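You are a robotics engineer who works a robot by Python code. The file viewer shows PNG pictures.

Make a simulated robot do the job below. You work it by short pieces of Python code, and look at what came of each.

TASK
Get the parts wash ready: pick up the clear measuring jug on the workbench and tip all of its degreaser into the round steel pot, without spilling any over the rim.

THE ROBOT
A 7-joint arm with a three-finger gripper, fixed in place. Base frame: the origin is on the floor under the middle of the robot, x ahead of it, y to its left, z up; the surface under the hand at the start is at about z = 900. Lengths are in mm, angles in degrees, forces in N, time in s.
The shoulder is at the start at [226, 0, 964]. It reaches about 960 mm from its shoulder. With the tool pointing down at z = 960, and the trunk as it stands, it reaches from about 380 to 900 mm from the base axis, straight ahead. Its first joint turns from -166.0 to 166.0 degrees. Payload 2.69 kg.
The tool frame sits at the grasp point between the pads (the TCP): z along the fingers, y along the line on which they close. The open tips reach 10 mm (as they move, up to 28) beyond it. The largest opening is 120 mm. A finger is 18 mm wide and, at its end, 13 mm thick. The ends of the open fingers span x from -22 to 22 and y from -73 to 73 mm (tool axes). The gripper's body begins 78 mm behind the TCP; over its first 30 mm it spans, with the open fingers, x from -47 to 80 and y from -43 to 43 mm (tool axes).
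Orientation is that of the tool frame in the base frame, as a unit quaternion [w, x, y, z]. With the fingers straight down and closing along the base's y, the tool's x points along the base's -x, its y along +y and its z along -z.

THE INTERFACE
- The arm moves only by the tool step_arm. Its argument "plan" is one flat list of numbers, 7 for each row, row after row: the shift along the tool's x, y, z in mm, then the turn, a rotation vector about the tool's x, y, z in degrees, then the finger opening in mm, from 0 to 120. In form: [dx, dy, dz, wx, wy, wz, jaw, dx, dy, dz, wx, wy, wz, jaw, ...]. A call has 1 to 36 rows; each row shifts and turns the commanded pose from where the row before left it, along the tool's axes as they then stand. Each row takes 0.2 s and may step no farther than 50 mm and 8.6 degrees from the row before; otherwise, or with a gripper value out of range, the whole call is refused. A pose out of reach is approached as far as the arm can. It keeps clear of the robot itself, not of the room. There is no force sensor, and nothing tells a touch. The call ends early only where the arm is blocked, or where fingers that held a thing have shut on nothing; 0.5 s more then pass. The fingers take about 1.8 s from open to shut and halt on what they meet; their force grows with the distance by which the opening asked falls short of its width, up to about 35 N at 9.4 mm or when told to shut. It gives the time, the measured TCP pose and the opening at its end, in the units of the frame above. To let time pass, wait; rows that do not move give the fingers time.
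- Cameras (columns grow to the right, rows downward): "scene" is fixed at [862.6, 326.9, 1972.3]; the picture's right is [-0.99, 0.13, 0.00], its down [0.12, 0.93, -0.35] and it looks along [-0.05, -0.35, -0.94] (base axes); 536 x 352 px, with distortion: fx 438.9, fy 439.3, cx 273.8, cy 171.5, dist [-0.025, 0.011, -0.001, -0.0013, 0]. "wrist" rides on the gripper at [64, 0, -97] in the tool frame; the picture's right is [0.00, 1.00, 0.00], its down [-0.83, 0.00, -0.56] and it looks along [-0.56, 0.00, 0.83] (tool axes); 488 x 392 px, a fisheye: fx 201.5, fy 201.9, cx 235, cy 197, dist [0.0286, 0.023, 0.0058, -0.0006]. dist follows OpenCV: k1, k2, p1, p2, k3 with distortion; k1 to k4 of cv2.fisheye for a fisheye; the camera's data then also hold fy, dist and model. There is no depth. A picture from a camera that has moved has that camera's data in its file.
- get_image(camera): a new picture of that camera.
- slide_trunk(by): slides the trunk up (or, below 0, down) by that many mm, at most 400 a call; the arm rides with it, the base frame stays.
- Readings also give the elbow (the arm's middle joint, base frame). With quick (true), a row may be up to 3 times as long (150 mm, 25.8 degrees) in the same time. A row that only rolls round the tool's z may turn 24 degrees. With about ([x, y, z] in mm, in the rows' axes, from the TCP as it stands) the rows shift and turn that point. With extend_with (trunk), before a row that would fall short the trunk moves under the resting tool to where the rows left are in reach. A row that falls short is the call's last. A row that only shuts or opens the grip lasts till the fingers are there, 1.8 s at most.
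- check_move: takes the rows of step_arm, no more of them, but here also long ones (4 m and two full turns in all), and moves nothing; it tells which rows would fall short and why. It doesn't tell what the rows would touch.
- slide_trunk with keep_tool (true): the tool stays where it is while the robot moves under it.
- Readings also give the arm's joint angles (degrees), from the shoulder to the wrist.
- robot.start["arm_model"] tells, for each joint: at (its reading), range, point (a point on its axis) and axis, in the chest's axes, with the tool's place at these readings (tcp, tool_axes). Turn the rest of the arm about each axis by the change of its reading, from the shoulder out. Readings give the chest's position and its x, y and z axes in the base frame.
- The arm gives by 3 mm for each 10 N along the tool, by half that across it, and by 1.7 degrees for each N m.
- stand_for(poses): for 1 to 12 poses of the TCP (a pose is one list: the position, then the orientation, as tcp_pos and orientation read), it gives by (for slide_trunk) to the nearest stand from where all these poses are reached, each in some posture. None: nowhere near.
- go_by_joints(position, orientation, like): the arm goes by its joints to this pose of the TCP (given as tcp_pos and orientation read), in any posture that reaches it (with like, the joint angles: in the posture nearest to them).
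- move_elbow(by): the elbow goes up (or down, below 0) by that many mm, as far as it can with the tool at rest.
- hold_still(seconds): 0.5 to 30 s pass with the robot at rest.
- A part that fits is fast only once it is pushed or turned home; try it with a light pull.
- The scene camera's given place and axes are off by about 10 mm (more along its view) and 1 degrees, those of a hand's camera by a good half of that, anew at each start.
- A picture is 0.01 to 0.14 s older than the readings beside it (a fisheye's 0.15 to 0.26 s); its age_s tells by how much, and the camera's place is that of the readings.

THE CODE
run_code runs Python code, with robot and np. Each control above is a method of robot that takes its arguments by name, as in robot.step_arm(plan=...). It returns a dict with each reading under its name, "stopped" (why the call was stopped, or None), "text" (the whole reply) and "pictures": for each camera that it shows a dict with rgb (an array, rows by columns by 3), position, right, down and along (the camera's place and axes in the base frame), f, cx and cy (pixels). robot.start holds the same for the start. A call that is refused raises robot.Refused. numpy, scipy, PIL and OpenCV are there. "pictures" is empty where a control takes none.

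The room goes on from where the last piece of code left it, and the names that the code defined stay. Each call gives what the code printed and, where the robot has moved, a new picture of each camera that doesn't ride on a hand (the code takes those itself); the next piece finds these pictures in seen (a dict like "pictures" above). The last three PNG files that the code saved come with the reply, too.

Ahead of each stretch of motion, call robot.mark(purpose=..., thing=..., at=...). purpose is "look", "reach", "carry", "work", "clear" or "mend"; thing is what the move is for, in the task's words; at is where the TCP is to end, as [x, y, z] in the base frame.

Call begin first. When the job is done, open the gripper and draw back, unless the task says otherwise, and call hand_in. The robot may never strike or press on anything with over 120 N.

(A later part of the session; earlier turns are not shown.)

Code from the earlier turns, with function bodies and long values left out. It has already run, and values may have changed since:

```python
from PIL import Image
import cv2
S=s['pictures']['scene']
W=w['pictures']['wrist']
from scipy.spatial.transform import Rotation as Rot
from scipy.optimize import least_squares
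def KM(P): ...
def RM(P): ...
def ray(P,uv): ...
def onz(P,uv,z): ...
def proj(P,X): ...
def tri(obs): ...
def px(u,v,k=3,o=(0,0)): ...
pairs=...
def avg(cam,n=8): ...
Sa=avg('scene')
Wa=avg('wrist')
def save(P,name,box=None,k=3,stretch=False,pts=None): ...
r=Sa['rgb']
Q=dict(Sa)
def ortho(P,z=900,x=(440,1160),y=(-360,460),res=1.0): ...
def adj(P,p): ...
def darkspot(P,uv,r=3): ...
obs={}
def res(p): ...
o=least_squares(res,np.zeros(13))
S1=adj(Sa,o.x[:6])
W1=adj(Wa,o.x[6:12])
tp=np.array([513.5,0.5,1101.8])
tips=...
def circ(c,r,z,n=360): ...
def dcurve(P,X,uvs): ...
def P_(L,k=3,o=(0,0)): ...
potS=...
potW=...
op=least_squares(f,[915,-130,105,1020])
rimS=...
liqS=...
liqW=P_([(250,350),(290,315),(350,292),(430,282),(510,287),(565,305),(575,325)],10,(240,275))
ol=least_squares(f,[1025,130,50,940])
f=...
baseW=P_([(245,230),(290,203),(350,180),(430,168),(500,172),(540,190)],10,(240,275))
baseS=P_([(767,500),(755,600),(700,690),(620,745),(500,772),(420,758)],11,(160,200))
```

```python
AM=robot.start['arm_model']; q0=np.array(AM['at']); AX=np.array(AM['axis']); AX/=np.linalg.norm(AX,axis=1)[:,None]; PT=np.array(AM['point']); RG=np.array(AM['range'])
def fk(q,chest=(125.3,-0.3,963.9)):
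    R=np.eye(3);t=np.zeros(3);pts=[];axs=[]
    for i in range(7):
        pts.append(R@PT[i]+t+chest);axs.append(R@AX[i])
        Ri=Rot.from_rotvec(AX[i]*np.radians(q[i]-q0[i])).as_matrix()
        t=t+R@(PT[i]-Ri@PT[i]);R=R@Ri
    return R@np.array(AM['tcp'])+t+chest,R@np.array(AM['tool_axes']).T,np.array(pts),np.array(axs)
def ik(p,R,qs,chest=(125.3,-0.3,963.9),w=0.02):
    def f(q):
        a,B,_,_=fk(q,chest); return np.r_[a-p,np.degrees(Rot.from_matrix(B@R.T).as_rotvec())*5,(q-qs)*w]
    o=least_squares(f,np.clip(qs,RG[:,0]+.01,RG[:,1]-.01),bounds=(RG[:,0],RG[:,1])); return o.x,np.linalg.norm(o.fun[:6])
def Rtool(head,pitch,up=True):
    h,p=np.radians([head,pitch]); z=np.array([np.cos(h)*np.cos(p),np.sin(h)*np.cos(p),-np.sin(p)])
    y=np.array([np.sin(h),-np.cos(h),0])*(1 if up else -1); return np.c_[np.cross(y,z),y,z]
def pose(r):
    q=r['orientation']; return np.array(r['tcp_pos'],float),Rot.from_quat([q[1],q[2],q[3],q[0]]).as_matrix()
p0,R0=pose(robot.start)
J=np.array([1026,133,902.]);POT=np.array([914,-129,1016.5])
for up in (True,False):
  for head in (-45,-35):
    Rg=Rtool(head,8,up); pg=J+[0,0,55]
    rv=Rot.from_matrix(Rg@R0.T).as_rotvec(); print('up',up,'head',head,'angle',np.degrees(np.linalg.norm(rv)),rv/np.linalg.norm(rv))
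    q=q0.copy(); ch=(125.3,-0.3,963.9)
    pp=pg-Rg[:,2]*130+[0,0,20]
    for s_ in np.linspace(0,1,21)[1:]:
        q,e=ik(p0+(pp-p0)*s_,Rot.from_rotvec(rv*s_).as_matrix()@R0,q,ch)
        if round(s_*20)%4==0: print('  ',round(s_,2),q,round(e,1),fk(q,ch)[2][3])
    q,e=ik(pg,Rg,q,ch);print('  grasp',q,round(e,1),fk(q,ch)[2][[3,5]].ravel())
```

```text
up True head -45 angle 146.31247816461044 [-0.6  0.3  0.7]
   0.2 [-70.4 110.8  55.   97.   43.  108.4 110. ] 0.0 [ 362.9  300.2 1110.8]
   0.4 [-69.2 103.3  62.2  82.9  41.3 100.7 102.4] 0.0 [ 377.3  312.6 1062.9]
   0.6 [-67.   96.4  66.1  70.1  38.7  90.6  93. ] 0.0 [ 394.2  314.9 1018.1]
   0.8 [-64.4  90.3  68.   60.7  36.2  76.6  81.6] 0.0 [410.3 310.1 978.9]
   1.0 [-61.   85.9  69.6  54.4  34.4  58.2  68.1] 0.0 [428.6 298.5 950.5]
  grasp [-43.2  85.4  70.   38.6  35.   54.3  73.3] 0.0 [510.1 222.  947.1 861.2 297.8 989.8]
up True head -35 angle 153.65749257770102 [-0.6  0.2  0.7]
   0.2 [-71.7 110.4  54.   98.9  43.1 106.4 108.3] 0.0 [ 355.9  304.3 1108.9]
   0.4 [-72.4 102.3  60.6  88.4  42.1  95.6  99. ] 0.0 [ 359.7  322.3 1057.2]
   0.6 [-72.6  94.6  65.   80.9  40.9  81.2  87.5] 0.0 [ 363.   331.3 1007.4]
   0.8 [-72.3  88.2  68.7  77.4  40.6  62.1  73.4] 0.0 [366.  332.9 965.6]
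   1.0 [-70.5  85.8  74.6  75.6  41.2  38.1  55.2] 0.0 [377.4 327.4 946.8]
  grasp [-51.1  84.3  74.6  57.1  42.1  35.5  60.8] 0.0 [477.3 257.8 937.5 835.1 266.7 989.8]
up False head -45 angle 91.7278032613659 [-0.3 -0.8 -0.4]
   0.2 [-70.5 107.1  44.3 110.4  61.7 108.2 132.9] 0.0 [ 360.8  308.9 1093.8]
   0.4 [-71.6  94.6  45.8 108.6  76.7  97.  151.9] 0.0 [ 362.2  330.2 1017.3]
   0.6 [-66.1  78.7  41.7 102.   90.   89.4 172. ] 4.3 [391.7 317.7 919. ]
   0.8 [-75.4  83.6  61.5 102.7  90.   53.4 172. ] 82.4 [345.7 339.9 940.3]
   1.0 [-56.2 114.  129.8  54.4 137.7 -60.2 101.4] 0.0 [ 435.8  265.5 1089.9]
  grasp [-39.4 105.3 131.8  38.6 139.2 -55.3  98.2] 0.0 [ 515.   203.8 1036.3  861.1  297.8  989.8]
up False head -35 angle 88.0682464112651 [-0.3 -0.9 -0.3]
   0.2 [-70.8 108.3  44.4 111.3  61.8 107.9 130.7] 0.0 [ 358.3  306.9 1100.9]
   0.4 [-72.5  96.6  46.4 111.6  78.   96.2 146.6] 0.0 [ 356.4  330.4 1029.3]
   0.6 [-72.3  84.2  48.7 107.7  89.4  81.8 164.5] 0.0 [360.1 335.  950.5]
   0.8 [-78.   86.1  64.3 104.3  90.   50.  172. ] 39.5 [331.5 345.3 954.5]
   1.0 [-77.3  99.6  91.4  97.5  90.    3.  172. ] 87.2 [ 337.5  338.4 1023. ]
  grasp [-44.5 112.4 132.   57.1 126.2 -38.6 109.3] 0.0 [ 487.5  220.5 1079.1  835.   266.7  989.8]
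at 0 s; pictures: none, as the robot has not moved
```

```python
def ik_e(p,R,qs,chest,sw):
    # sw: swivel from straight up toward the left (deg)
    sh=np.array(chest)+[100,0,0]; wr=p-R[:,2]*235.4; u=(wr-sh)/np.linalg.norm(wr-sh)
    up=np.array([0,0,1.])-u*u[2];up/=np.linalg.norm(up);lf=np.cross(up,u)
    def f(q):
        a,B,pts,_=fk(q,chest); e=pts[3]-sh
        return np.r_[a-p,np.degrees(Rot.from_matrix(B@R.T).as_rotvec())*5,(np.degrees(np.arctan2(e@lf,e@up))-sw)*2,(q-qs)*0.001]
    o=least_squares(f,qs); return o.x,np.linalg.norm(o.fun[:7])
SPD=224.
def pourpose(lip,sd,tilt,Rg,pg,lip0,sd0=SPD):
    Rz=Rot.from_euler('z',sd-sd0,degrees=True).as_matrix()
    d=np.array([np.cos(np.radians(sd)),np.sin(np.radians(sd)),0]); ax=np.cross([0,0,1],d)
    Rw=Rot.from_rotvec(ax*np.radians(tilt)).as_matrix()@Rz
    return np.array(lip)+Rw@(pg-lip0),Rw@Rg
lip0=J+[71*np.cos(np.radians(SPD)),71*np.sin(np.radians(SPD)),150]
for cz in (963.9,1033):
  ch=(125.3,-0.3,cz)
  for head in (-35,-25):
    Rg=Rtool(head,8); pg=J+[0,0,55]
    print('chest',cz,'head',head)
    for sw in (70,50,30,10):
        q,e=ik_e(pg,Rg,np.array([-51,100,50,57,42,35,60.]),ch,sw); print('  grasp',sw,q,round(e,1),fk(q,ch)[2][3])
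        for sd in (250,270):
            p,R=pourpose(POT+[0,10,30],sd,115,Rg,pg,lip0)
            q2,e=ik_e(p,R,q+[0,0,0,20,0,0,110],ch,sw); print('      pour',sd,q2,round(e,1),fk(q2,ch)[2][3],fk(q2,ch)[2][5],p)
```

```text
chest 963.9 head -35
  grasp 70 [-50.9 101.4 106.7  57.1 -15.5  31.4  91.1] 0.0 [ 475.3  253.8 1025. ]
      pour 250 [-54.  114.9  90.2 102.2   8.  -34.9 173.6] 0.0 [ 445.7  243.1 1115.5] [ 714.4    1.8 1096.8] [ 933.2  -66.3 1151. ]
      pour 270 [-47.7 115.3  88.4 107.1  -6.8 -63.8 190.4] 0.0 [ 470.1  216.3 1118.7] [ 685.2  -73.8 1096.8] [ 914.   -62.9 1151. ]
  grasp 50 [-46.6 109.9 125.5  57.1 -45.4  36.3 105.9] 0.0 [ 483.6  230.7 1067.4]
      pour 250 [-51.7 130.4 104.1 102.2  16.1 -38.2 148. ] 0.0 [ 425.5  198.2 1190.4] [ 714.4    1.8 1096.8] [ 933.2  -66.3 1151. ]
      pour 270 [-46.1 131.3 101.2 107.1 -10.4 -61.3 172.5] 0.0 [ 440.9  173.7 1196.4] [ 685.2  -73.8 1096.8] [ 914.   -62.9 1151. ]
  grasp 30 [-39.1 116.6 146.1  57.1 -69.1  44.3 113.8] 0.0 [ 497.6  195.9 1098.8]
      pour 250 [ -42.4  144.6  123.6  102.2 -159.2   43.3  305.3] 0.0 [ 410.7  129.5 1246. ] [ 714.4    1.7 1096.8] [ 933.2  -66.3 1151. ]
      pour 270 [ -37.5  146.4  119.7  107.1 -193.1   58.1  334.3] 0.0 [ 413.4  105.7 1254.1] [ 685.2  -73.9 1096.8] [ 914.   -62.9 1151. ]
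  grasp 10 [-29.1 120.3 168.4  57.1 -88.4  53.7 116.3] 0.0 [ 515.4  153.5 1115.6]
      pour 250 [ -18.7  154.7  156.9  102.2 -157.8   49.   285.2] 0.0 [ 403.    45.2 1275.6] [ 714.4    1.7 1096.8] [ 933.2  -66.3 1151. ]
      pour 270 [ -12.4  157.6  154.   107.1 -194.5   54.2  315.5] 0.0 [ 390.9   20.5 1284.8] [ 685.2  -73.8 1096.8] [ 914.   -62.9 1151. ]
chest 963.9 head -25
  grasp 70 [-54.5 103.1 105.4  68.8 -21.8  13.8  95.8] 0.0 [ 457.8  267.1 1036.4]
      pour 250 [-52.9 112.3  94.3 100.4  31.5 -38.2 154.1] 0.0 [ 455.   244.8 1098. ] [ 730.6   13.4 1061.4] [ 933.2  -66.3 1151. ]
      pour 270 [-48.2 112.9  92.3 107.1   9.5 -62.4 180.3] 0.0 [ 472.8  224.  1102.7] [ 696.4  -57.3 1061.4] [ 914.   -62.9 1151. ]
  grasp 50 [-49.6 113.4 123.5  68.8 -64.3  21.7 123. ] 0.0 [ 466.9  238.1 1088.7]
      pour 250 [ -49.3  127.3  109.   100.4 -147.    46.5  314.8] 0.0 [ 441.8  200.3 1173. ] [ 730.6   13.4 1061.4] [ 933.2  -66.3 1151. ]
      pour 270 [-45.3 128.8 105.8 107.1   5.5 -64.5 162.5] 0.0 [ 451.   179.7 1181.8] [ 696.4  -57.3 1061.4] [ 914.   -62.9 1151. ]
  grasp 30 [-40.8 121.5 144.2  68.8 -86.4  32.7 129.2] 0.0 [ 482.4  194.4 1127.6]
      pour 250 [ -39.   140.8  129.1  100.4 -149.1   54.7  297.9] 0.0 [ 432.8  132.4 1228.7] [ 730.6   13.4 1061.4] [ 933.2  -66.3 1151. ]
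      pour 270 [ -35.4  143.3  125.   107.1 -178.9   65.5  324.8] 0.0 [ 430.5  110.1 1240.5] [ 696.4  -57.3 1061.4] [ 914.   -62.9 1151. ]
  grasp 10 [ -28.4  126.1  167.6   68.8 -101.9   43.9  127.9] 0.0 [ 502.4  141.2 1148.3]
      pour 250 [ -16.9  149.8  160.2  100.4 -153.6   62.1  282.1] 0.0 [ 429.4   49.4 1258.3] [ 730.6   13.4 1061.4] [ 933.2  -66.3 1151. ]
      pour 270 [ -11.4  153.6  157.6  107.1 -183.4   65.1  307.1] 0.0 [ 413.6   23.9 1271.8] [ 696.4  -57.3 1061.4] [ 914.   -62.9 1151. ]
chest 1033 head -35
  grasp 70 [-50.3  96.  109.5  56.7 -21.5  31.3 101.2] 0.0 [ 480.3  254.9 1059.1]
      pour 250 [-53.  110.4  96.3 105.2  18.3 -40.  168. ] 0.0 [ 457.1  249.3 1154.6] [ 714.4    1.8 1096.8] [ 933.2  -66.3 1151. ]
      pour 270 [-46.4 110.8  95.1 110.1   1.5 -67.8 185.4] 0.0 [ 483.4  220.1 1158.1] [ 685.2  -73.8 1096.8] [ 914.   -62.9 1151. ]
  grasp 50 [-45.7 104.3 127.9  56.7 -50.5  36.9 114.9] 0.0 [ 492.5  233.7 1101.1]
      pour 250 [ -48.8  125.8  110.5  105.2 -157.7   45.6  326. ] 0.0 [ 447.   203.3 1233.5] [ 714.4    1.7 1096.8] [ 933.2  -66.3 1151. ]
      pour 270 [-42.6 126.9 108.5 110.1  -3.3 -67.6 167.7] 0.0 [ 464.7  174.7 1240. ] [ 685.2  -73.8 1096.8] [ 914.   -62.9 1151. ]
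  grasp 30 [-38.3 110.7 147.8  56.7 -73.3  45.2 121.7] 0.0 [ 509.3  200.4 1132.3]
      pour 250 [ -38.   139.5  130.2  105.2 -156.9   51.8  306.5] 0.0 [ 439.7  132.9 1292.1] [ 714.4    1.7 1096.8] [ 933.2  -66.3 1151. ]
      pour 270 [ -31.9  141.4  127.5  110.1 -187.7   66.   329.9] 0.0 [ 445.   103.8 1300.8] [ 685.2  -73.8 1096.8] [ 914.   -62.9 1151. ]
  grasp 10 [-28.8 114.2 169.1  56.7 -92.   54.6 123.3] 0.0 [ 528.6  159.  1148.9]
      pour 250 [ -15.6  148.7  160.7  105.2 -158.7   57.8  288.5] 0.0 [ 436.    46.5 1323.2] [ 714.4    1.7 1096.8] [ 933.2  -66.3 1151. ]
      pour 270 [  -8.2  151.4  159.   110.1 -191.6   63.3  312. ] 0.0 [ 426.5   15.9 1333.1] [ 685.2  -73.8 1096.8] [ 914.   -62.9 1151. ]
chest 1033 head -25
  grasp 70 [-53.7  97.8 108.9  68.5 -39.   14.6 117.1] 0.0 [ 464.1  268.7 1070.5]
      pour 250 [-51.7 107.5 100.3 102.3  39.1 -43.7 151.5] 0.0 [ 466.4  249.1 1135.4] [ 730.6   13.4 1061.4] [ 933.2  -66.3 1151. ]
      pour 270 [-46.8 108.2  99.1 109.   17.4 -67.1 176.5] 0.0 [ 486.   226.2 1140.3] [ 696.4  -57.3 1061.4] [ 914.   -62.9 1151. ]
  grasp 50 [-48.4 107.7 126.7  68.5 -73.5  24.1 136. ] 0.0 [ 478.5  242.  1122.6]
      pour 250 [ -46.5  122.4  115.1  102.4 -142.7   53.5  315.2] 0.0 [ 463.3  204.1 1213. ] [ 730.6   13.4 1061.4] [ 933.2  -66.3 1151. ]
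      pour 270 [ -41.8  123.9  113.   109.  -168.3   71.2  339.6] 0.0 [ 475.5  179.8 1222.1] [ 696.4  -57.3 1061.4] [ 914.   -62.9 1151. ]
  grasp 30 [-39.6 115.5 146.5  68.5 -92.5  35.2 138.7] 0.0 [ 497.8  200.  1161.2]
      pour 250 [ -35.1  135.1  135.   102.3 -147.3   62.4  300.2] 0.0 [ 461.9  135.3 1270.6] [ 730.6   13.4 1061.4] [ 933.2  -66.3 1151. ]
      pour 270 [ -30.2  137.6  132.3  109.  -174.8   73.6  322.7] 0.0 [ 463.2  108.2 1282.9] [ 696.4  -57.3 1061.4] [ 914.   -62.9 1151. ]
  grasp 10 [ -27.9  119.8  168.5   68.5 -106.9   46.3  135.8] 0.0 [ 519.8  147.9 1181.7]
      pour 250 [ -14.6  143.2  163.2  102.3 -153.9   70.1  285.4] 0.0 [ 462.5   51.  1301.2] [ 730.6   13.4 1061.4] [ 933.2  -66.3 1151. ]
      pour 270 [  -8.   146.6  161.7  109.  -181.8   74.1  305.8] 0.0 [ 450.6   20.1 1315.2] [ 696.4  -57.3 1061.4] [ 914.   -62.9 1151. ]
at 0 s; pictures: none, as the robot has not moved
```

```python
ch=(125.3,-0.3,963.9)
head=-35;Rg=Rtool(head,8);pg=J+[0,0,55]
hd=np.array([np.cos(np.radians(head)),np.sin(np.radians(head)),0])
ppre=pg-hd*160+[0,0,55]
qpre,e=ik_e(ppre,Rg,np.array([-55,105,125,70,135,-36,-74.]),ch,52);print(ppre,qpre,e)
for s_ in np.linspace(0,1,11):
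    a,B,pts,_=fk(q0+(qpre-q0)*s_); print(round(s_,1),a,B[:,2].round(2),pts[3],pts[5])
q,e=ik_e(pg,Rg,qpre,ch,52);print('grasp',q)
for sd in (224,240):
  qq=q.copy()
  for tilt,lz in ((0,170),(30,130),(60,70),(80,40),(100,30),(120,30)):
    p,R=pourpose(POT+[0,0,lz],sd,tilt,Rg,pg,lip0)
    qq,e=ik(p,R,qq,ch);print(sd,tilt,qq,round(e,1),p,fk(qq)[2][3],fk(qq)[2][5])
def quat(R):
    x,y,z,w=Rot.from_matrix(R).as_quat(); return [float(w),float(x),float(y),float(z)]
print(robot.check_move(plan=[0,0,10,0,0,0,120])['text'])
```

```text
[ 894.9  224.8 1012. ] [-71.5 119.2 116.5  78.1 137.6 -40.6 -74.3] 8.236830102529716e-06
0.0 [ 512.2    0.2 1102.4] [ 0. -0. -1.] [ 355.   273.9 1160.9] [ 512.1    0.3 1337.8]
0.1 [ 600.8  -14.8 1089.4] [ 0.2 -0.1 -1. ] [ 357.3  274.8 1158.1] [ 557.7   19.8 1318.3]
0.2 [ 692.8   -6.2 1084.1] [ 0.4 -0.2 -0.9] [ 359.2  276.  1155. ] [ 599.3   44.  1294.2]
0.3 [ 778.2   23.  1085.4] [ 0.6 -0.2 -0.8] [ 360.8  277.6 1151.7] [ 636.    72.8 1266.3]
0.4 [ 849.1   65.6 1092.1] [ 0.8 -0.2 -0.6] [ 361.9  279.4 1148.1] [ 666.9  105.7 1235.5]
0.5 [ 901.3  111.7 1101.1] [ 0.9 -0.1 -0.4] [ 362.4  281.5 1144.4] [ 691.2  142.4 1202.7]
0.6 [ 933.8  152.8 1107.7] [ 1.  -0.1 -0.3] [ 362.5  283.9 1140.6] [ 708.5  182.2 1169. ]
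0.7 [ 948.3  183.4 1106.3] [ 1.  -0.2 -0.1] [ 362.   286.4 1136.8] [ 718.4  224.4 1135.3]
0.8 [ 946.6  202.8 1091.3] [ 1.  -0.3 -0.1] [ 361.   289.2 1133.1] [ 720.8  268.4 1102.8]
0.9 [ 929.2  214.5 1059.5] [ 0.9 -0.4 -0.1] [ 359.4  292.  1129.4] [ 715.9  313.4 1072.3]
1.0 [ 894.9  224.8 1012. ] [ 0.8 -0.6 -0.1] [ 357.2  294.9 1126. ] [ 704.   358.4 1044.8]
grasp [-47.1 109.2 123.5  57.1 137.3 -35.6 -75.2]
224 0 [-49.4 124.  103.2  86.1 137.3  -5.2 -81.9] 0.0 [ 965.1  -79.7 1091.5] [ 448.4  207.5 1158.5] [ 774.1   54.  1124.3]
224 30 [-49.5 112.9  95.1  81.7 156.9  -1.6 -60.9] 0.0 [ 992.4  -53.3 1099.7] [ 468.1  230.  1101.1] [ 793.9   73.1 1105.9]
224 60 [-49.2 101.6  86.5  80.5 164.   -1.3 -26.4] 0.0 [ 998.7  -47.2 1100.5] [ 482.   243.4 1038.5] [ 803.3   82.2 1078.4]
224 80 [-49.   97.1  82.1  81.1 164.   -3.   -1.9] 0.0 [ 990.2  -55.4 1109.9] [ 485.7  245.9 1013.1] [ 802.4   81.3 1071.8]
224 100 [-49.   96.4  79.5  82.5 164.   -5.2  18.4] 0.0 [ 972.4  -72.6 1132.9] [ 485.7  246.3 1010.4] [ 795.8   74.9 1083.4]
224 120 [-49.3  97.7  78.1  84.9 164.   -7.3  36.6] 0.0 [ 947.6  -96.5 1155.5] [ 483.3  247.1 1019.1] [ 784.2   63.8 1100.6]
240 0 [-52.7 122.5  94.7  97.3 146.1  21.8 -91.1] 0.0 [ 949.5  -67.5 1091.5] [ 438.2  221.2 1154.8] [ 729.1    8.3 1124.3]
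240 30 [-53.3 118.   94.7  95.2 164.   23.1 -73.9] 0.0 [ 968.5  -34.6 1099.7] [ 444.1  234.6 1130.6] [ 742.9   32.2 1105.9]
240 60 [-52.6  96.2  79.   95.  164.   26.4 -19. ] 0.0 [ 972.9  -27.  1100.5] [ 469.7  262.3 1009.5] [ 749.4   43.5 1078.4]
240 80 [-50.8  88.1  72.4  95.5 164.   25.1  10.4] 0.0 [ 966.9  -37.3 1109.9] [479.1 257.4 962.8] [ 748.8   42.4 1071.8]
240 100 [-49.9  88.   70.5  96.1 164.   22.5  30.6] 0.0 [ 954.6  -58.7 1132.9] [482.9 253.6 962.9] [ 744.2   34.5 1083.4]
240 120 [-49.5  91.2  71.   97.2 164.   19.9  46.9] 0.0 [ 937.4  -88.5 1155.5] [484.  251.7 982.9] [ 736.1   20.6 1100.6]
every row is in reach
at 0 s; pictures: scene
```

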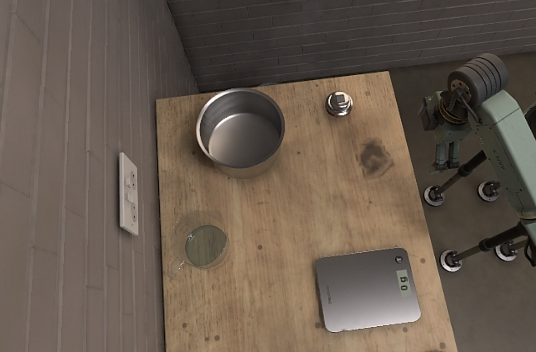

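```python
def box(x,y,z,n=6):
    g=np.array(np.meshgrid(np.linspace(*x,n),np.linspace(*y,n),np.linspace(*z,n))).reshape(3,-1).T; return g
HAND=np.vstack([box((-10,10),(-72,-54),(-25,16)),box((-12,12),(-82,-54),(-45,-20)),box((-10,10),(-70,-30),(-78,-45)),
  box((-23,23),(54,72),(-25,16)),box((-25,25),(54,82),(-45,-20)),box((-23,23),(30,70),(-78,-45)),
  box((-47,80),(-43,43),(-125,-78),8),box((-50,50),(-50,50),(-285,-125),10)])
def jugpts(J,rb=50,rt=62,H=150,sd0=SPD):
    L=[circ(J,rb+(rt-rb)*s,J[2]+H*s,48) for s in np.linspace(0,1,20)]
    d=np.array([np.cos(np.radians(sd0)),np.sin(np.radians(sd0)),0])
    L.append(np.array([J+d*(rt-2+12*s)+[0,0,H-25+25*s] for s in np.linspace(0,1,5)]))
    L.append(np.array([J-d*105+[0,0,h] for h in np.linspace(40,H,6)]))
    return np.vstack(L)
def potclear(X):
    r=np.hypot(X[:,0]-POT[0],X[:,1]-POT[1]); dr=np.maximum(np.abs(r-102)-4,0); dz=np.maximum(X[:,2]-POT[2],0)
    return np.hypot(dr,dz).min()
def dvec(a): return np.array([np.cos(np.radians(a)),np.sin(np.radians(a)),0])
for head in (-35,-25):
  Rg=Rtool(head,7);pg=J+[0,0,55]; JT=(jugpts(J)-pg)@Rg
  for back in (60,50,40):
    out=[]
    for tilt in (0,20,40,50,60,70,80,90,110):
        for lz in range(0,200,2):
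            p,R=pourpose(POT-dvec(240)*back+[0,0,lz],240,tilt,Rg,pg,lip0)
            if potclear(np.vstack([HAND,JT])@R.T+p)>15: break
        out.append((tilt,lz))
    print(head,back,out)
for cz in (963.9,1030):
 ch=(125.3,-0.3,cz)
 for head,sd in ((-45,224),(-40,215),(-25,250),(-20,250)):
  Rg=Rtool(head,7)
  for sw in (55,75):
    q,e=ik_e(pg,Rg,qpre,ch,sw);out=[tuple(q[[1,4,5,6]].round().astype(int).tolist())]
    for tilt,bk,lz,fr in ((0,130,75,.5),(30,80,75,.8),(60,50,60,1),(90,50,25,1),(112,45,25,1)):
        s_=SPD+(sd-SPD)*fr
        p,R=pourpose(POT-dvec(sd)*bk+[0,0,lz],s_,tilt,Rg,pg,lip0)
        q,e=ik_e(p,R,q,ch,sw);out.append(tuple(q[[1,4,5,6]].round().astype(int).tolist()))
    print(cz,head,sd,sw,out)
```

```text
-35 60 [(0, 166), (20, 128), (40, 104), (50, 80), (60, 62), (70, 50), (80, 12), (90, 6), (110, 6)]
-35 50 [(0, 166), (20, 136), (40, 114), (50, 88), (60, 68), (70, 54), (80, 42), (90, 28), (110, 8)]
-35 40 [(0, 166), (20, 148), (40, 116), (50, 96), (60, 74), (70, 58), (80, 44), (90, 34), (110, 10)]
-25 60 [(0, 166), (20, 128), (40, 114), (50, 86), (60, 68), (70, 54), (80, 36), (90, 26), (110, 24)]
-25 50 [(0, 166), (20, 138), (40, 118), (50, 96), (60, 74), (70, 60), (80, 46), (90, 34), (110, 26)]
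-25 40 [(0, 166), (20, 148), (40, 118), (50, 104), (60, 80), (70, 64), (80, 48), (90, 36), (110, 26)]
963.9 -45 224 55 [(103, 148, -54, -84), (107, 147, -41, -86), (113, 145, -34, -56), (118, 138, -27, -22), (120, 125, -24, 19), (123, 114, -22, 51)]
963.9 -45 224 75 [(97, 172, -51, -91), (100, 174, -39, -97), (105, 176, -31, -72), (108, 175, -23, -44), (109, 166, -18, -6), (111, 158, -13, 22)]
963.9 -40 215 55 [(106, 144, -44, -80), (106, 149, -41, -89), (109, 144, -39, -56), (113, 136, -39, -22), (115, 128, -39, 15), (119, 123, -38, 41)]
963.9 -40 215 75 [(98, 171, -40, -91), (100, 175, -39, -98), (103, 171, -36, -67), (105, 164, -35, -34), (106, 155, -33, 3), (109, 151, -31, 28)]
963.9 -25 250 55 [(111, 120, -20, -57), (119, 186, 19, -130), (120, 186, 38, -102), (121, 193, 48, -79), (120, 211, 46, -63), (122, 220, 42, -50)]
963.9 -25 250 75 [(100, 168, -13, -90), (105, 161, 21, -89), (106, 180, 38, -78), (106, 192, 45, -58), (106, 210, 39, -44), (108, 218, 33, -31)]
963.9 -20 250 55 [(112, 99, -14, -37), (119, -4, -26, 59), (120, 3, -46, 79), (120, 15, -55, 100), (119, 35, -52, 114), (121, 46, -47, 125)]
963.9 -20 250 75 [(101, 164, -5, -86), (105, 162, 29, -90), (105, 182, 45, -80), (105, 197, 50, -62), (104, 218, 43, -50), (106, 228, 36, -40)]
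1030 -45 224 55 [(97, 146, -54, -77), (102, 143, -40, -78), (108, 137, -33, -45), (113, 127, -27, -8), (116, 114, -25, 35), (119, 102, -24, 68)]
1030 -45 224 75 [(91, 169, -51, -85), (95, 170, -37, -89), (100, 169, -28, -62), (103, 165, -21, -30), (105, 151, -16, 13), (107, 136, -13, 48)]
1030 -40 215 55 [(100, 141, -44, -72), (101, 144, -40, -80), (105, 138, -38, -47), (109, 130, -38, -11), (111, 122, -39, 25), (114, 117, -39, 52)]
1030 -40 215 75 [(93, 167, -40, -83), (95, 170, -38, -90), (98, 165, -35, -58), (101, 158, -33, -24), (102, 149, -33, 14), (104, 144, -31, 39)]
1030 -25 250 55 [(105, 111, -22, -44), (114, 18, -24, 42), (115, 14, -43, 73), (116, 20, -53, 98), (116, 36, -52, 116), (118, 44, -48, 130)]
1030 -25 250 75 [(95, 150, -13, -68), (100, 178, 22, -102), (101, 191, 40, -85), (102, 201, 48, -63), (101, 218, 43, -48), (103, 225, 38, -34)]
1030 -20 250 55 [(106, 89, -18, -24), (114, 7, -30, 51), (115, 11, -50, 75), (115, 21, -60, 97), (114, 40, -58, 113), (116, 50, -53, 126)]
1030 -20 250 75 [(96, 119, -7, -38), (100, 175, 30, -100), (100, 191, 48, -86), (100, 205, 54, -66), (100, 225, 48, -53), (102, 235, 41, -42)]
at 0 s; pictures: none, as the robot has not moved
```

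```python
ch=(125.3,-0.3,963.9)
from scipy.spatial import cKDTree
JP=cKDTree(jugpts(J))
for head,back,up,pit in ((-42,160,55,7),(-42,200,50,10),(-42,200,50,20),(-42,230,55,7)):
    Rp=Rtool(head,pit); ppre=pg-dvec(head)*back+[0,0,up]
    qpre,e=ik_e(ppre,Rp,np.array([-55,105,125,70,135,-36,-74.]),ch,52)
    cl=[];zm=[];dev=[]
    for s_ in np.linspace(0,1,21):
        a,B,pts,_=fk(q0+(qpre-q0)*s_); X=HAND@B.T+a; cl.append(JP.query(X)[0].min()); zm.append(potclear(X))
        u=(ppre-p0)/np.linalg.norm(ppre-p0);dev.append(np.linalg.norm(np.cross(a-p0,u)))
    print(head,back,up,ppre,qpre,round(e,1),'jug',min(cl),'pot',min(zm),'dev',max(dev),pts[3],pts[5])
print(onz(S1,P_([(469,299),(497,1050),(465,400),(490,1040)]),902))
d=ray(S1,P_([(358,462),(368,456),(410,505),(415,703),(405,707),(358,678)]));pp=S1['position']
print(pp+d*((1148-pp[0])/d[:,0])[:,None])
```

```text
-42 160 55 [ 907.1  240.1 1012. ] [-65.2 115.  120.3  63.6 142.8 -54.2 -79.2] 0.0 jug 14.655837380893827 pot 77.68915820776556 dev 151.1064633913202 [ 392.8  290.  1099.9] [ 733.4  396.4 1040.7]
-42 200 50 [ 877.4  266.8 1007. ] [-69.5 116.  119.6  65.2 146.9 -56.4 -81.4] 0.0 jug 27.447112798684916 pot 88.64770269202987 dev 174.77229418564127 [ 369.8  299.2 1106.1] [ 705.1  421.9 1047.9]
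-42 200 50 [ 877.4  266.8 1007. ] [-68.1 118.4 118.4  62.5 159.7 -57.  -92.5] 0.0 jug 42.23893402949108 pot 96.57660086665705 dev 201.49805957230663 [ 375.3  289.3 1120.3] [ 712.9  414.8 1087.5]
-42 230 55 [ 855.1  286.9 1012. ] [-72.9 115.8 119.7  66.5 143.7 -59.1 -78.3] 0.0 jug 32.78616894785705 pot 93.32964822463846 dev 182.5777749758398 [ 352.3  307.6 1104.9] [ 681.4  443.2 1040.7]
[[1143.2 -295.   902. ]
 [1141.5  352.5  902. ]
 [1149.6 -193.4  902. ]
 [1146.5  344.8  902. ]]
[[1148.   -23.  1179. ]
 [1148.   -35.  1159.9]
 [1148.   -31.9 1070.6]
 [1148.   115.1 1066.7]
 [1148.   122.3 1089. ]
 [1148.   121.8 1179.9]]
at 0 s; pictures: none, as the robot has not moved
```

```python
for pp,head,pit in (((830,220,1040),-25,7),((850,225,1030),-28,7),((820,210,1050),-20,5),((860,220,1020),-25,5)):
    Rp=Rtool(head,pit); ppre=np.array(pp,float)
    qpre,e=ik_e(ppre,Rp,np.array([-55,105,125,70,135,-36,-74.]),ch,55)
    cl=[];zm=[];dev=[];path=[]
    for s_ in np.linspace(0,1,21):
        a,B,pts,_=fk(q0+(qpre-q0)*s_); X=HAND@B.T+a; cl.append(JP.query(X)[0].min()); zm.append(potclear(X));path.append(a)
        u=(ppre-p0)/np.linalg.norm(ppre-p0);dev.append(np.linalg.norm(np.cross(a-p0,u)))
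    print(head,ppre,qpre,round(e,1),'jug',round(min(cl)),'pot',round(min(zm)),'dev',round(max(dev)),pts[3],pts[5]); print(np.array(path[::4]).round().tolist())
```

```text
-25 [ 830.  220. 1040.] [-88.3 124.1 104.4 100.  125.  -24.7 -62.8] 0.0 jug 90 pot 99 dev 108 [ 268.2  301.6 1158.4] [ 618.2  318.7 1068.7]
[[512.0, 0.0, 1102.0], [656.0, -2.0, 1076.0], [783.0, 56.0, 1075.0], [857.0, 133.0, 1086.0], [871.0, 190.0, 1082.0], [830.0, 220.0, 1040.0]]
-28 [ 850.  225. 1030.] [-83.5 122.1 107.8  93.6 130.8 -29.1 -67.3] 0.0 jug 66 pot 93 dev 114 [ 293.9  304.7 1145.9] [ 643.7  334.6 1058.7]
[[512.0, 0.0, 1102.0], [668.0, -2.0, 1079.0], [804.0, 62.0, 1081.0], [881.0, 143.0, 1094.0], [895.0, 198.0, 1086.0], [850.0, 225.0, 1030.0]]
-20 [ 820.  210. 1050.] [-91.7 125.5 101.1 106.8 104.1 -19.2 -43.7] 0.0 jug 97 pot 95 dev 109 [ 251.1  297.7 1167.2] [ 599.6  290.2 1070.6]
[[512.0, 0.0, 1102.0], [634.0, -11.0, 1070.0], [748.0, 30.0, 1058.0], [823.0, 99.0, 1060.0], [846.0, 165.0, 1062.0], [820.0, 210.0, 1050.0]]
-25 [ 860.  220. 1020.] [-82.4 121.2 108.7  95.8 118.8 -25.7 -55.1] 0.0 jug 68 pot 83 dev 111 [ 300.   306.4 1140.4] [ 647.5  319.1 1040.6]
[[512.0, 0.0, 1102.0], [658.0, -8.0, 1073.0], [790.0, 45.0, 1064.0], [872.0, 123.0, 1066.0], [894.0, 186.0, 1058.0], [860.0, 220.0, 1020.0]]
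at 0 s; pictures: none, as the robot has not moved
```

```python
pA=np.array([850,228,1028.]);RA=Rtool(-29,7)
qA,e=ik_e(pA,RA,np.array([-83,120,108,93,131,-29,-67.]),ch,56);print(qA)
robot.mark(purpose='reach',thing='clear measuring jug',at=[1026,133,957])
r=robot.go_by_joints(position=pA.tolist(),orientation=quat(RA),like=qA.tolist());print(r['text'])
rA=r;WA=avg('wrist');SA=avg('scene')
save(WA,'w.png')
```

```text
[-83.3 121.  107.6  92.3 134.  -30.3 -69.5]
Traceback (most recent call last):
  File "code11", line 5, in <module>
    r=robot.go_by_joints(position=pA.tolist(),orientation=quat(RA),like=qA.tolist());print(r['text'])
Refused: it found no way there; nothing moved
at 0 s; pictures: scene
```

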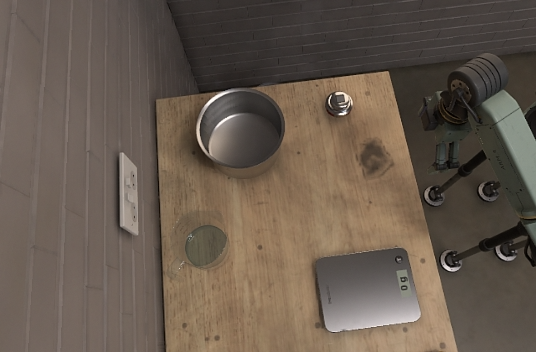

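```python
def rows_from(poses,start,jaw):
    p,R=start;rows=[]
    for i,(p2,R2) in enumerate(poses):
        j=jaw[i] if hasattr(jaw,'__len__') else jaw
        rows.append(np.r_[R.T@(p2-p),np.degrees(Rot.from_matrix(R.T@R2).as_rotvec()),j]);p,R=p2,R2
    return np.array(rows)
def flat(rows): return [float(v) for v in np.ravel(rows)]
print(robot.stand_for(poses=[pA.tolist()+quat(RA)]))
Rg=Rtool(-42,7);pg=J+[0,0,55]
L=[(pA,RA),(pg-dvec(-42)*110+[0,0,15],Rg),(pg,Rg)]
for n in (1,2,3): print(robot.check_move(plan=flat(rows_from(L[:n],(p0,R0),120)))['text'])
for tilt,lz in ((45,90),(90,30),(115,30)):
    L.append(pourpose(POT+[20,40,lz],222,tilt,Rg,pg,lip0))
    print(tilt,robot.check_move(plan=flat(rows_from(L,(p0,R0),120)))['text'])
Lj=[fk(q0+(qA-q0)*s_)[:2] for s_ in np.linspace(0,1,25)[1:]]
print(robot.check_move(plan=flat(rows_from(Lj+L[1:],(p0,R0),120)))['text'])
print(np.linalg.norm(rows_from(Lj,(p0,R0),120)[:,3:6],axis=1))
```

```text
{'stopped': None, 'text': 'by: 0.0', 'by': 0.0, 'pictures': {}}
every row is in reach
every row is in reach
every row is in reach
45 every row is in reach
90 every row is in reach
115 every row is in reach
every row is in reach
[12.5 12.4 12.1 11.7 11.4 10.9 10.5 10.   9.5  9.   8.4  7.8  7.3  6.8
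  6.3  5.8  5.5  5.2  5.1  5.1  5.2  5.5  5.9  6.4]
at 0 s; pictures: scene
```

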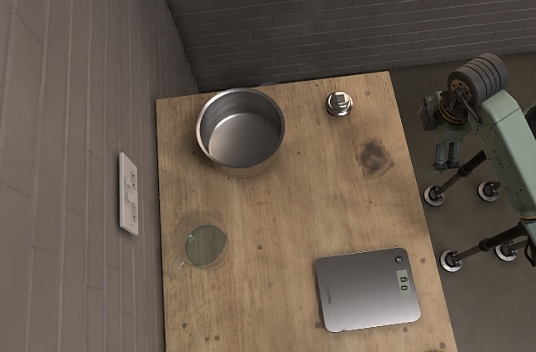

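```python
def ok(rows): 
    t=robot.check_move(plan=flat(rows))['text']; return t.startswith('every'),t
def rollrange(poses,start):
    base=rows_from(poses,start,120);out=[]
    for sg in (1,-1):
        rows=np.vstack([base]+[[0,0,0,0,0,30*sg,120]]*min(10,36-len(base)))
        out.append((len(base),ok(rows)[1][:260]))
    return out
Lj=[fk(q0+(qA-q0)*s_)[:2] for s_ in np.linspace(0,1,21)[1:]]
for nm,LL in (('direct',L[:3]),('jointlike',Lj+L[1:3]),('direct pour',L),('joint pour',Lj+L[1:])):
    print(nm);[print('   ',x) for x in rollrange(LL,(p0,R0))]
```

```text
direct
    (3, 'would fall short: row 7, 8, 9, 10, 11, 12, 13 (row 7: joint 7 at its end (1 is at the shoulder); short by 1.0 mm and 7.0 degrees; another posture of the arm reaches the last pose; with extend_with the robot looks for a place from which the rows are in reach)')
    (3, 'would fall short: row 13 (row 13: joint 3, 7 at its end (1 is at the shoulder); short by 2.0 mm and 19.0 degrees; another posture of the arm reaches the last pose; with extend_with the robot looks for a place from which the rows are in reach)')
jointlike
    (22, 'would fall short: row 26, 27, 28, 29, 30, 31, 32 (row 26: joint 7 at its end (1 is at the shoulder); short by 0.0 mm and 8.0 degrees; another posture of the arm reaches the last pose; with extend_with the robot looks for a place from which the rows are in reac')
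    (22, 'would fall short: row 32 (row 32: joint 3, 7 at its end (1 is at the shoulder); short by 2.0 mm and 19.0 degrees; another posture of the arm reaches the last pose; with extend_with the robot looks for a place from which the rows are in reach)')
direct pour
    (6, 'would fall short: row 8, 9, 10, 11, 12, 13 (row 8: joint 7 at its end (1 is at the shoulder); short by 0.0 mm and 27.0 degrees; another posture of the arm reaches the last pose; with extend_with the robot looks for a place from which the rows are in reach)')
    (6, 'every row is in reach')
joint pour
    (25, 'would fall short: row 27, 28, 29, 30, 31, 32 (row 27: joint 7 at its end (1 is at the shoulder); short by 1.0 mm and 27.0 degrees; another posture of the arm reaches the last pose; with extend_with the robot looks for a place from which the rows are in reach)')
    (25, 'every row is in reach')
at 0 s; pictures: scene
```

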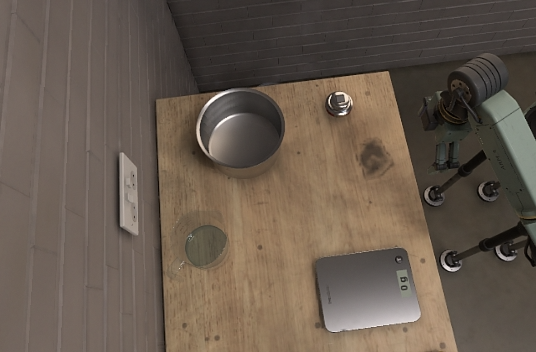

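```python
robot.mark(purpose='reach',thing='clear measuring jug',at=[1026,133,957])
done=False
for pp,head,pit,sw in (((850,228,1028),-29,7,64),((850,228,1028),-29,4,70),((860,220,1020),-25,4,70),((830,220,1040),-25,5,68)):
    pA=np.array(pp,float);RA=Rtool(head,pit)
    qA,e=ik_e(pA,RA,np.array([-83,120,108,93,131,-29,-67.]),ch,sw);print(qA)
    try:
        r=robot.go_by_joints(position=pA.tolist(),orientation=quat(RA),like=qA.tolist());print(r['text']);done=True;break
    except robot.Refused as ex: print('refused',ex)
if done:
    rA=r;WA=avg('wrist');SA=avg('scene');save(WA,'w.png')
```

```text
[-85.  115.4 101.3  92.3 147.8 -26.7 -78.9]
refused it found no way there; nothing moved
[-85.8 110.3  97.7  92.9 151.5 -24.9 -78.9]
t: 4.4
tcp_pos: [850.1, 227.4, 1028.6]
orientation: [0.17, 0.708, -0.182, 0.66]
opening: 120.3
joint angles: [-85.7, 111.5, 98.8, 93.0, 148.6, -25.5, -77.0]
elbow: [286.1, 331.0, 1090.7]
trunk travel left (down, up): [-541.0, 72.0]
chest position: [125.2, -0.3, 963.6]
chest axes: [[1.0, 0.0, 0.0001], [0.0, 1.0, 0.0001], [-0.0001, -0.0001, 1.0]]
at 4 s; pictures: scene, w.png
```

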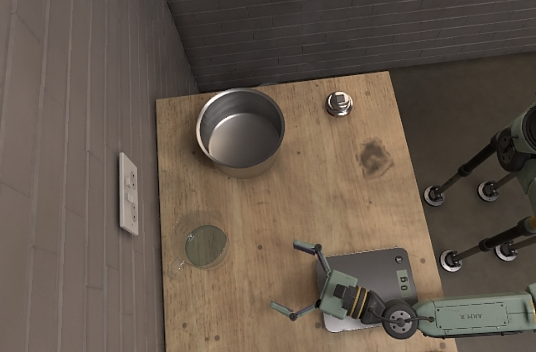

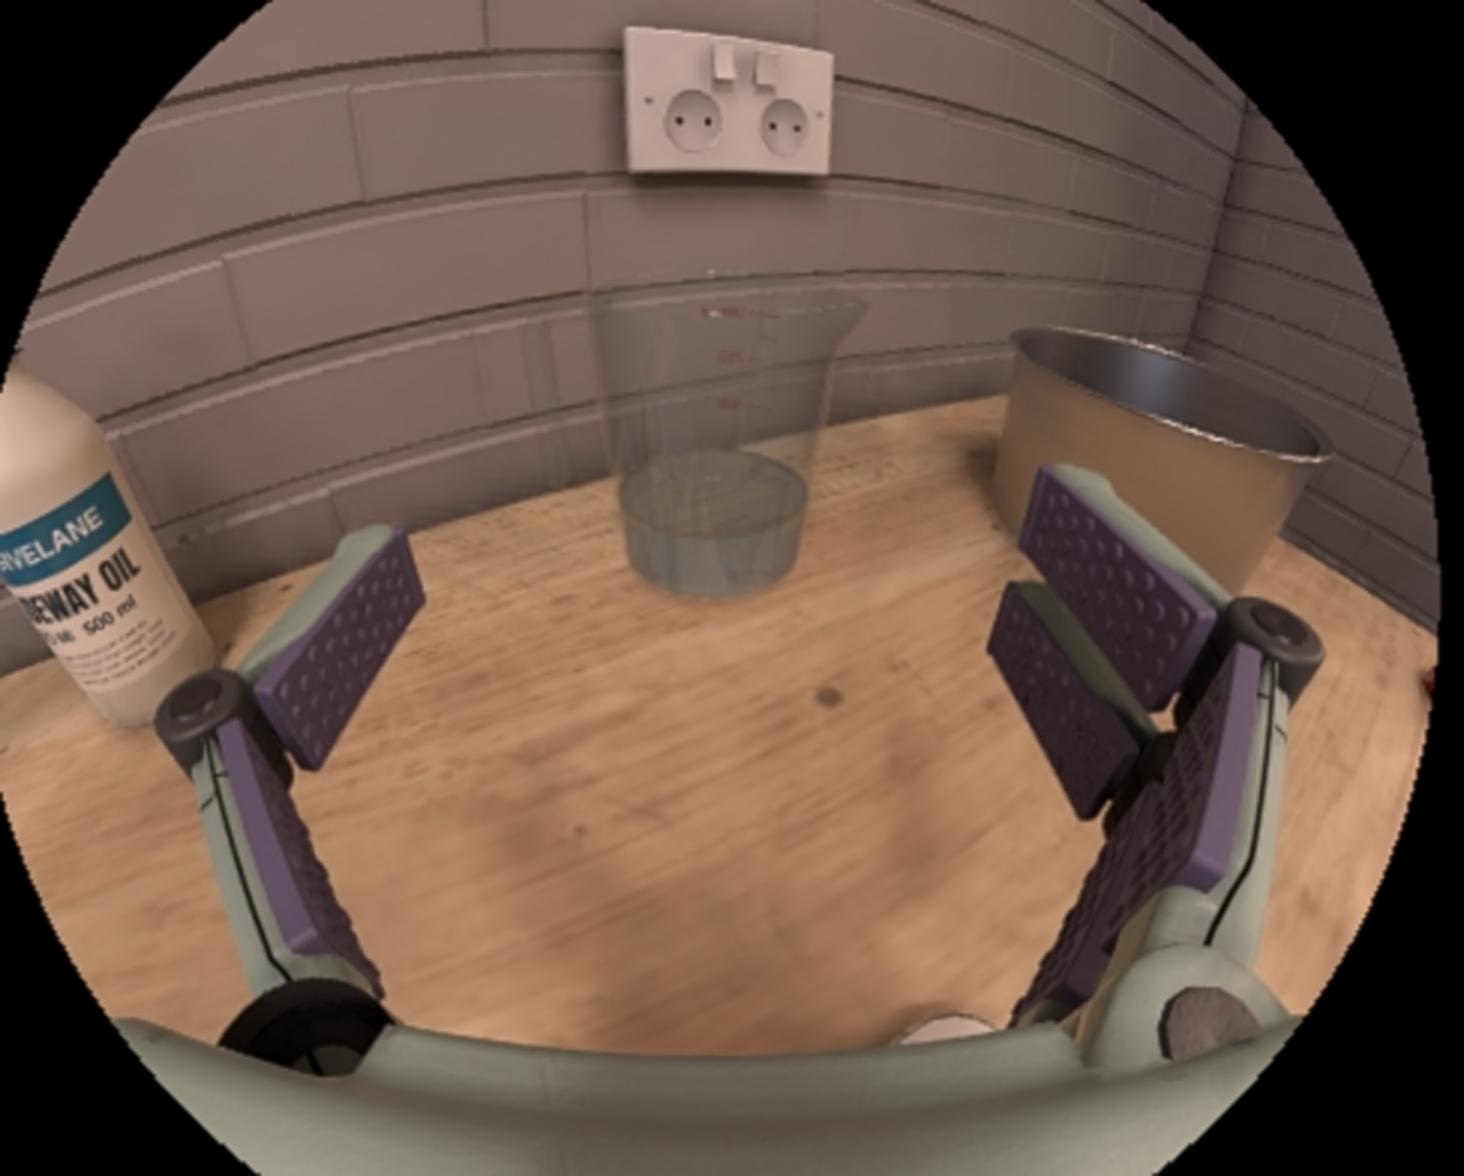

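```python
WA=avg('wrist',16)
save(WA,'w2.png',(160,75,305,210),8,True)
save(SA,'s2.png',(260,230,440,350),8,True)
WA1=adj(WA,o.x[6:12])
Image.fromarray(np.hstack([ortho(S1,902,(740,1160),(-120,460),.7)*1.3,ortho(WA1,902,(740,1160),(-120,460),.7)*1.15]).clip(0,255).astype(np.uint8)).save('o.png')
```

```text
at 4 s; pictures: w2.png, s2.png, o.png
```

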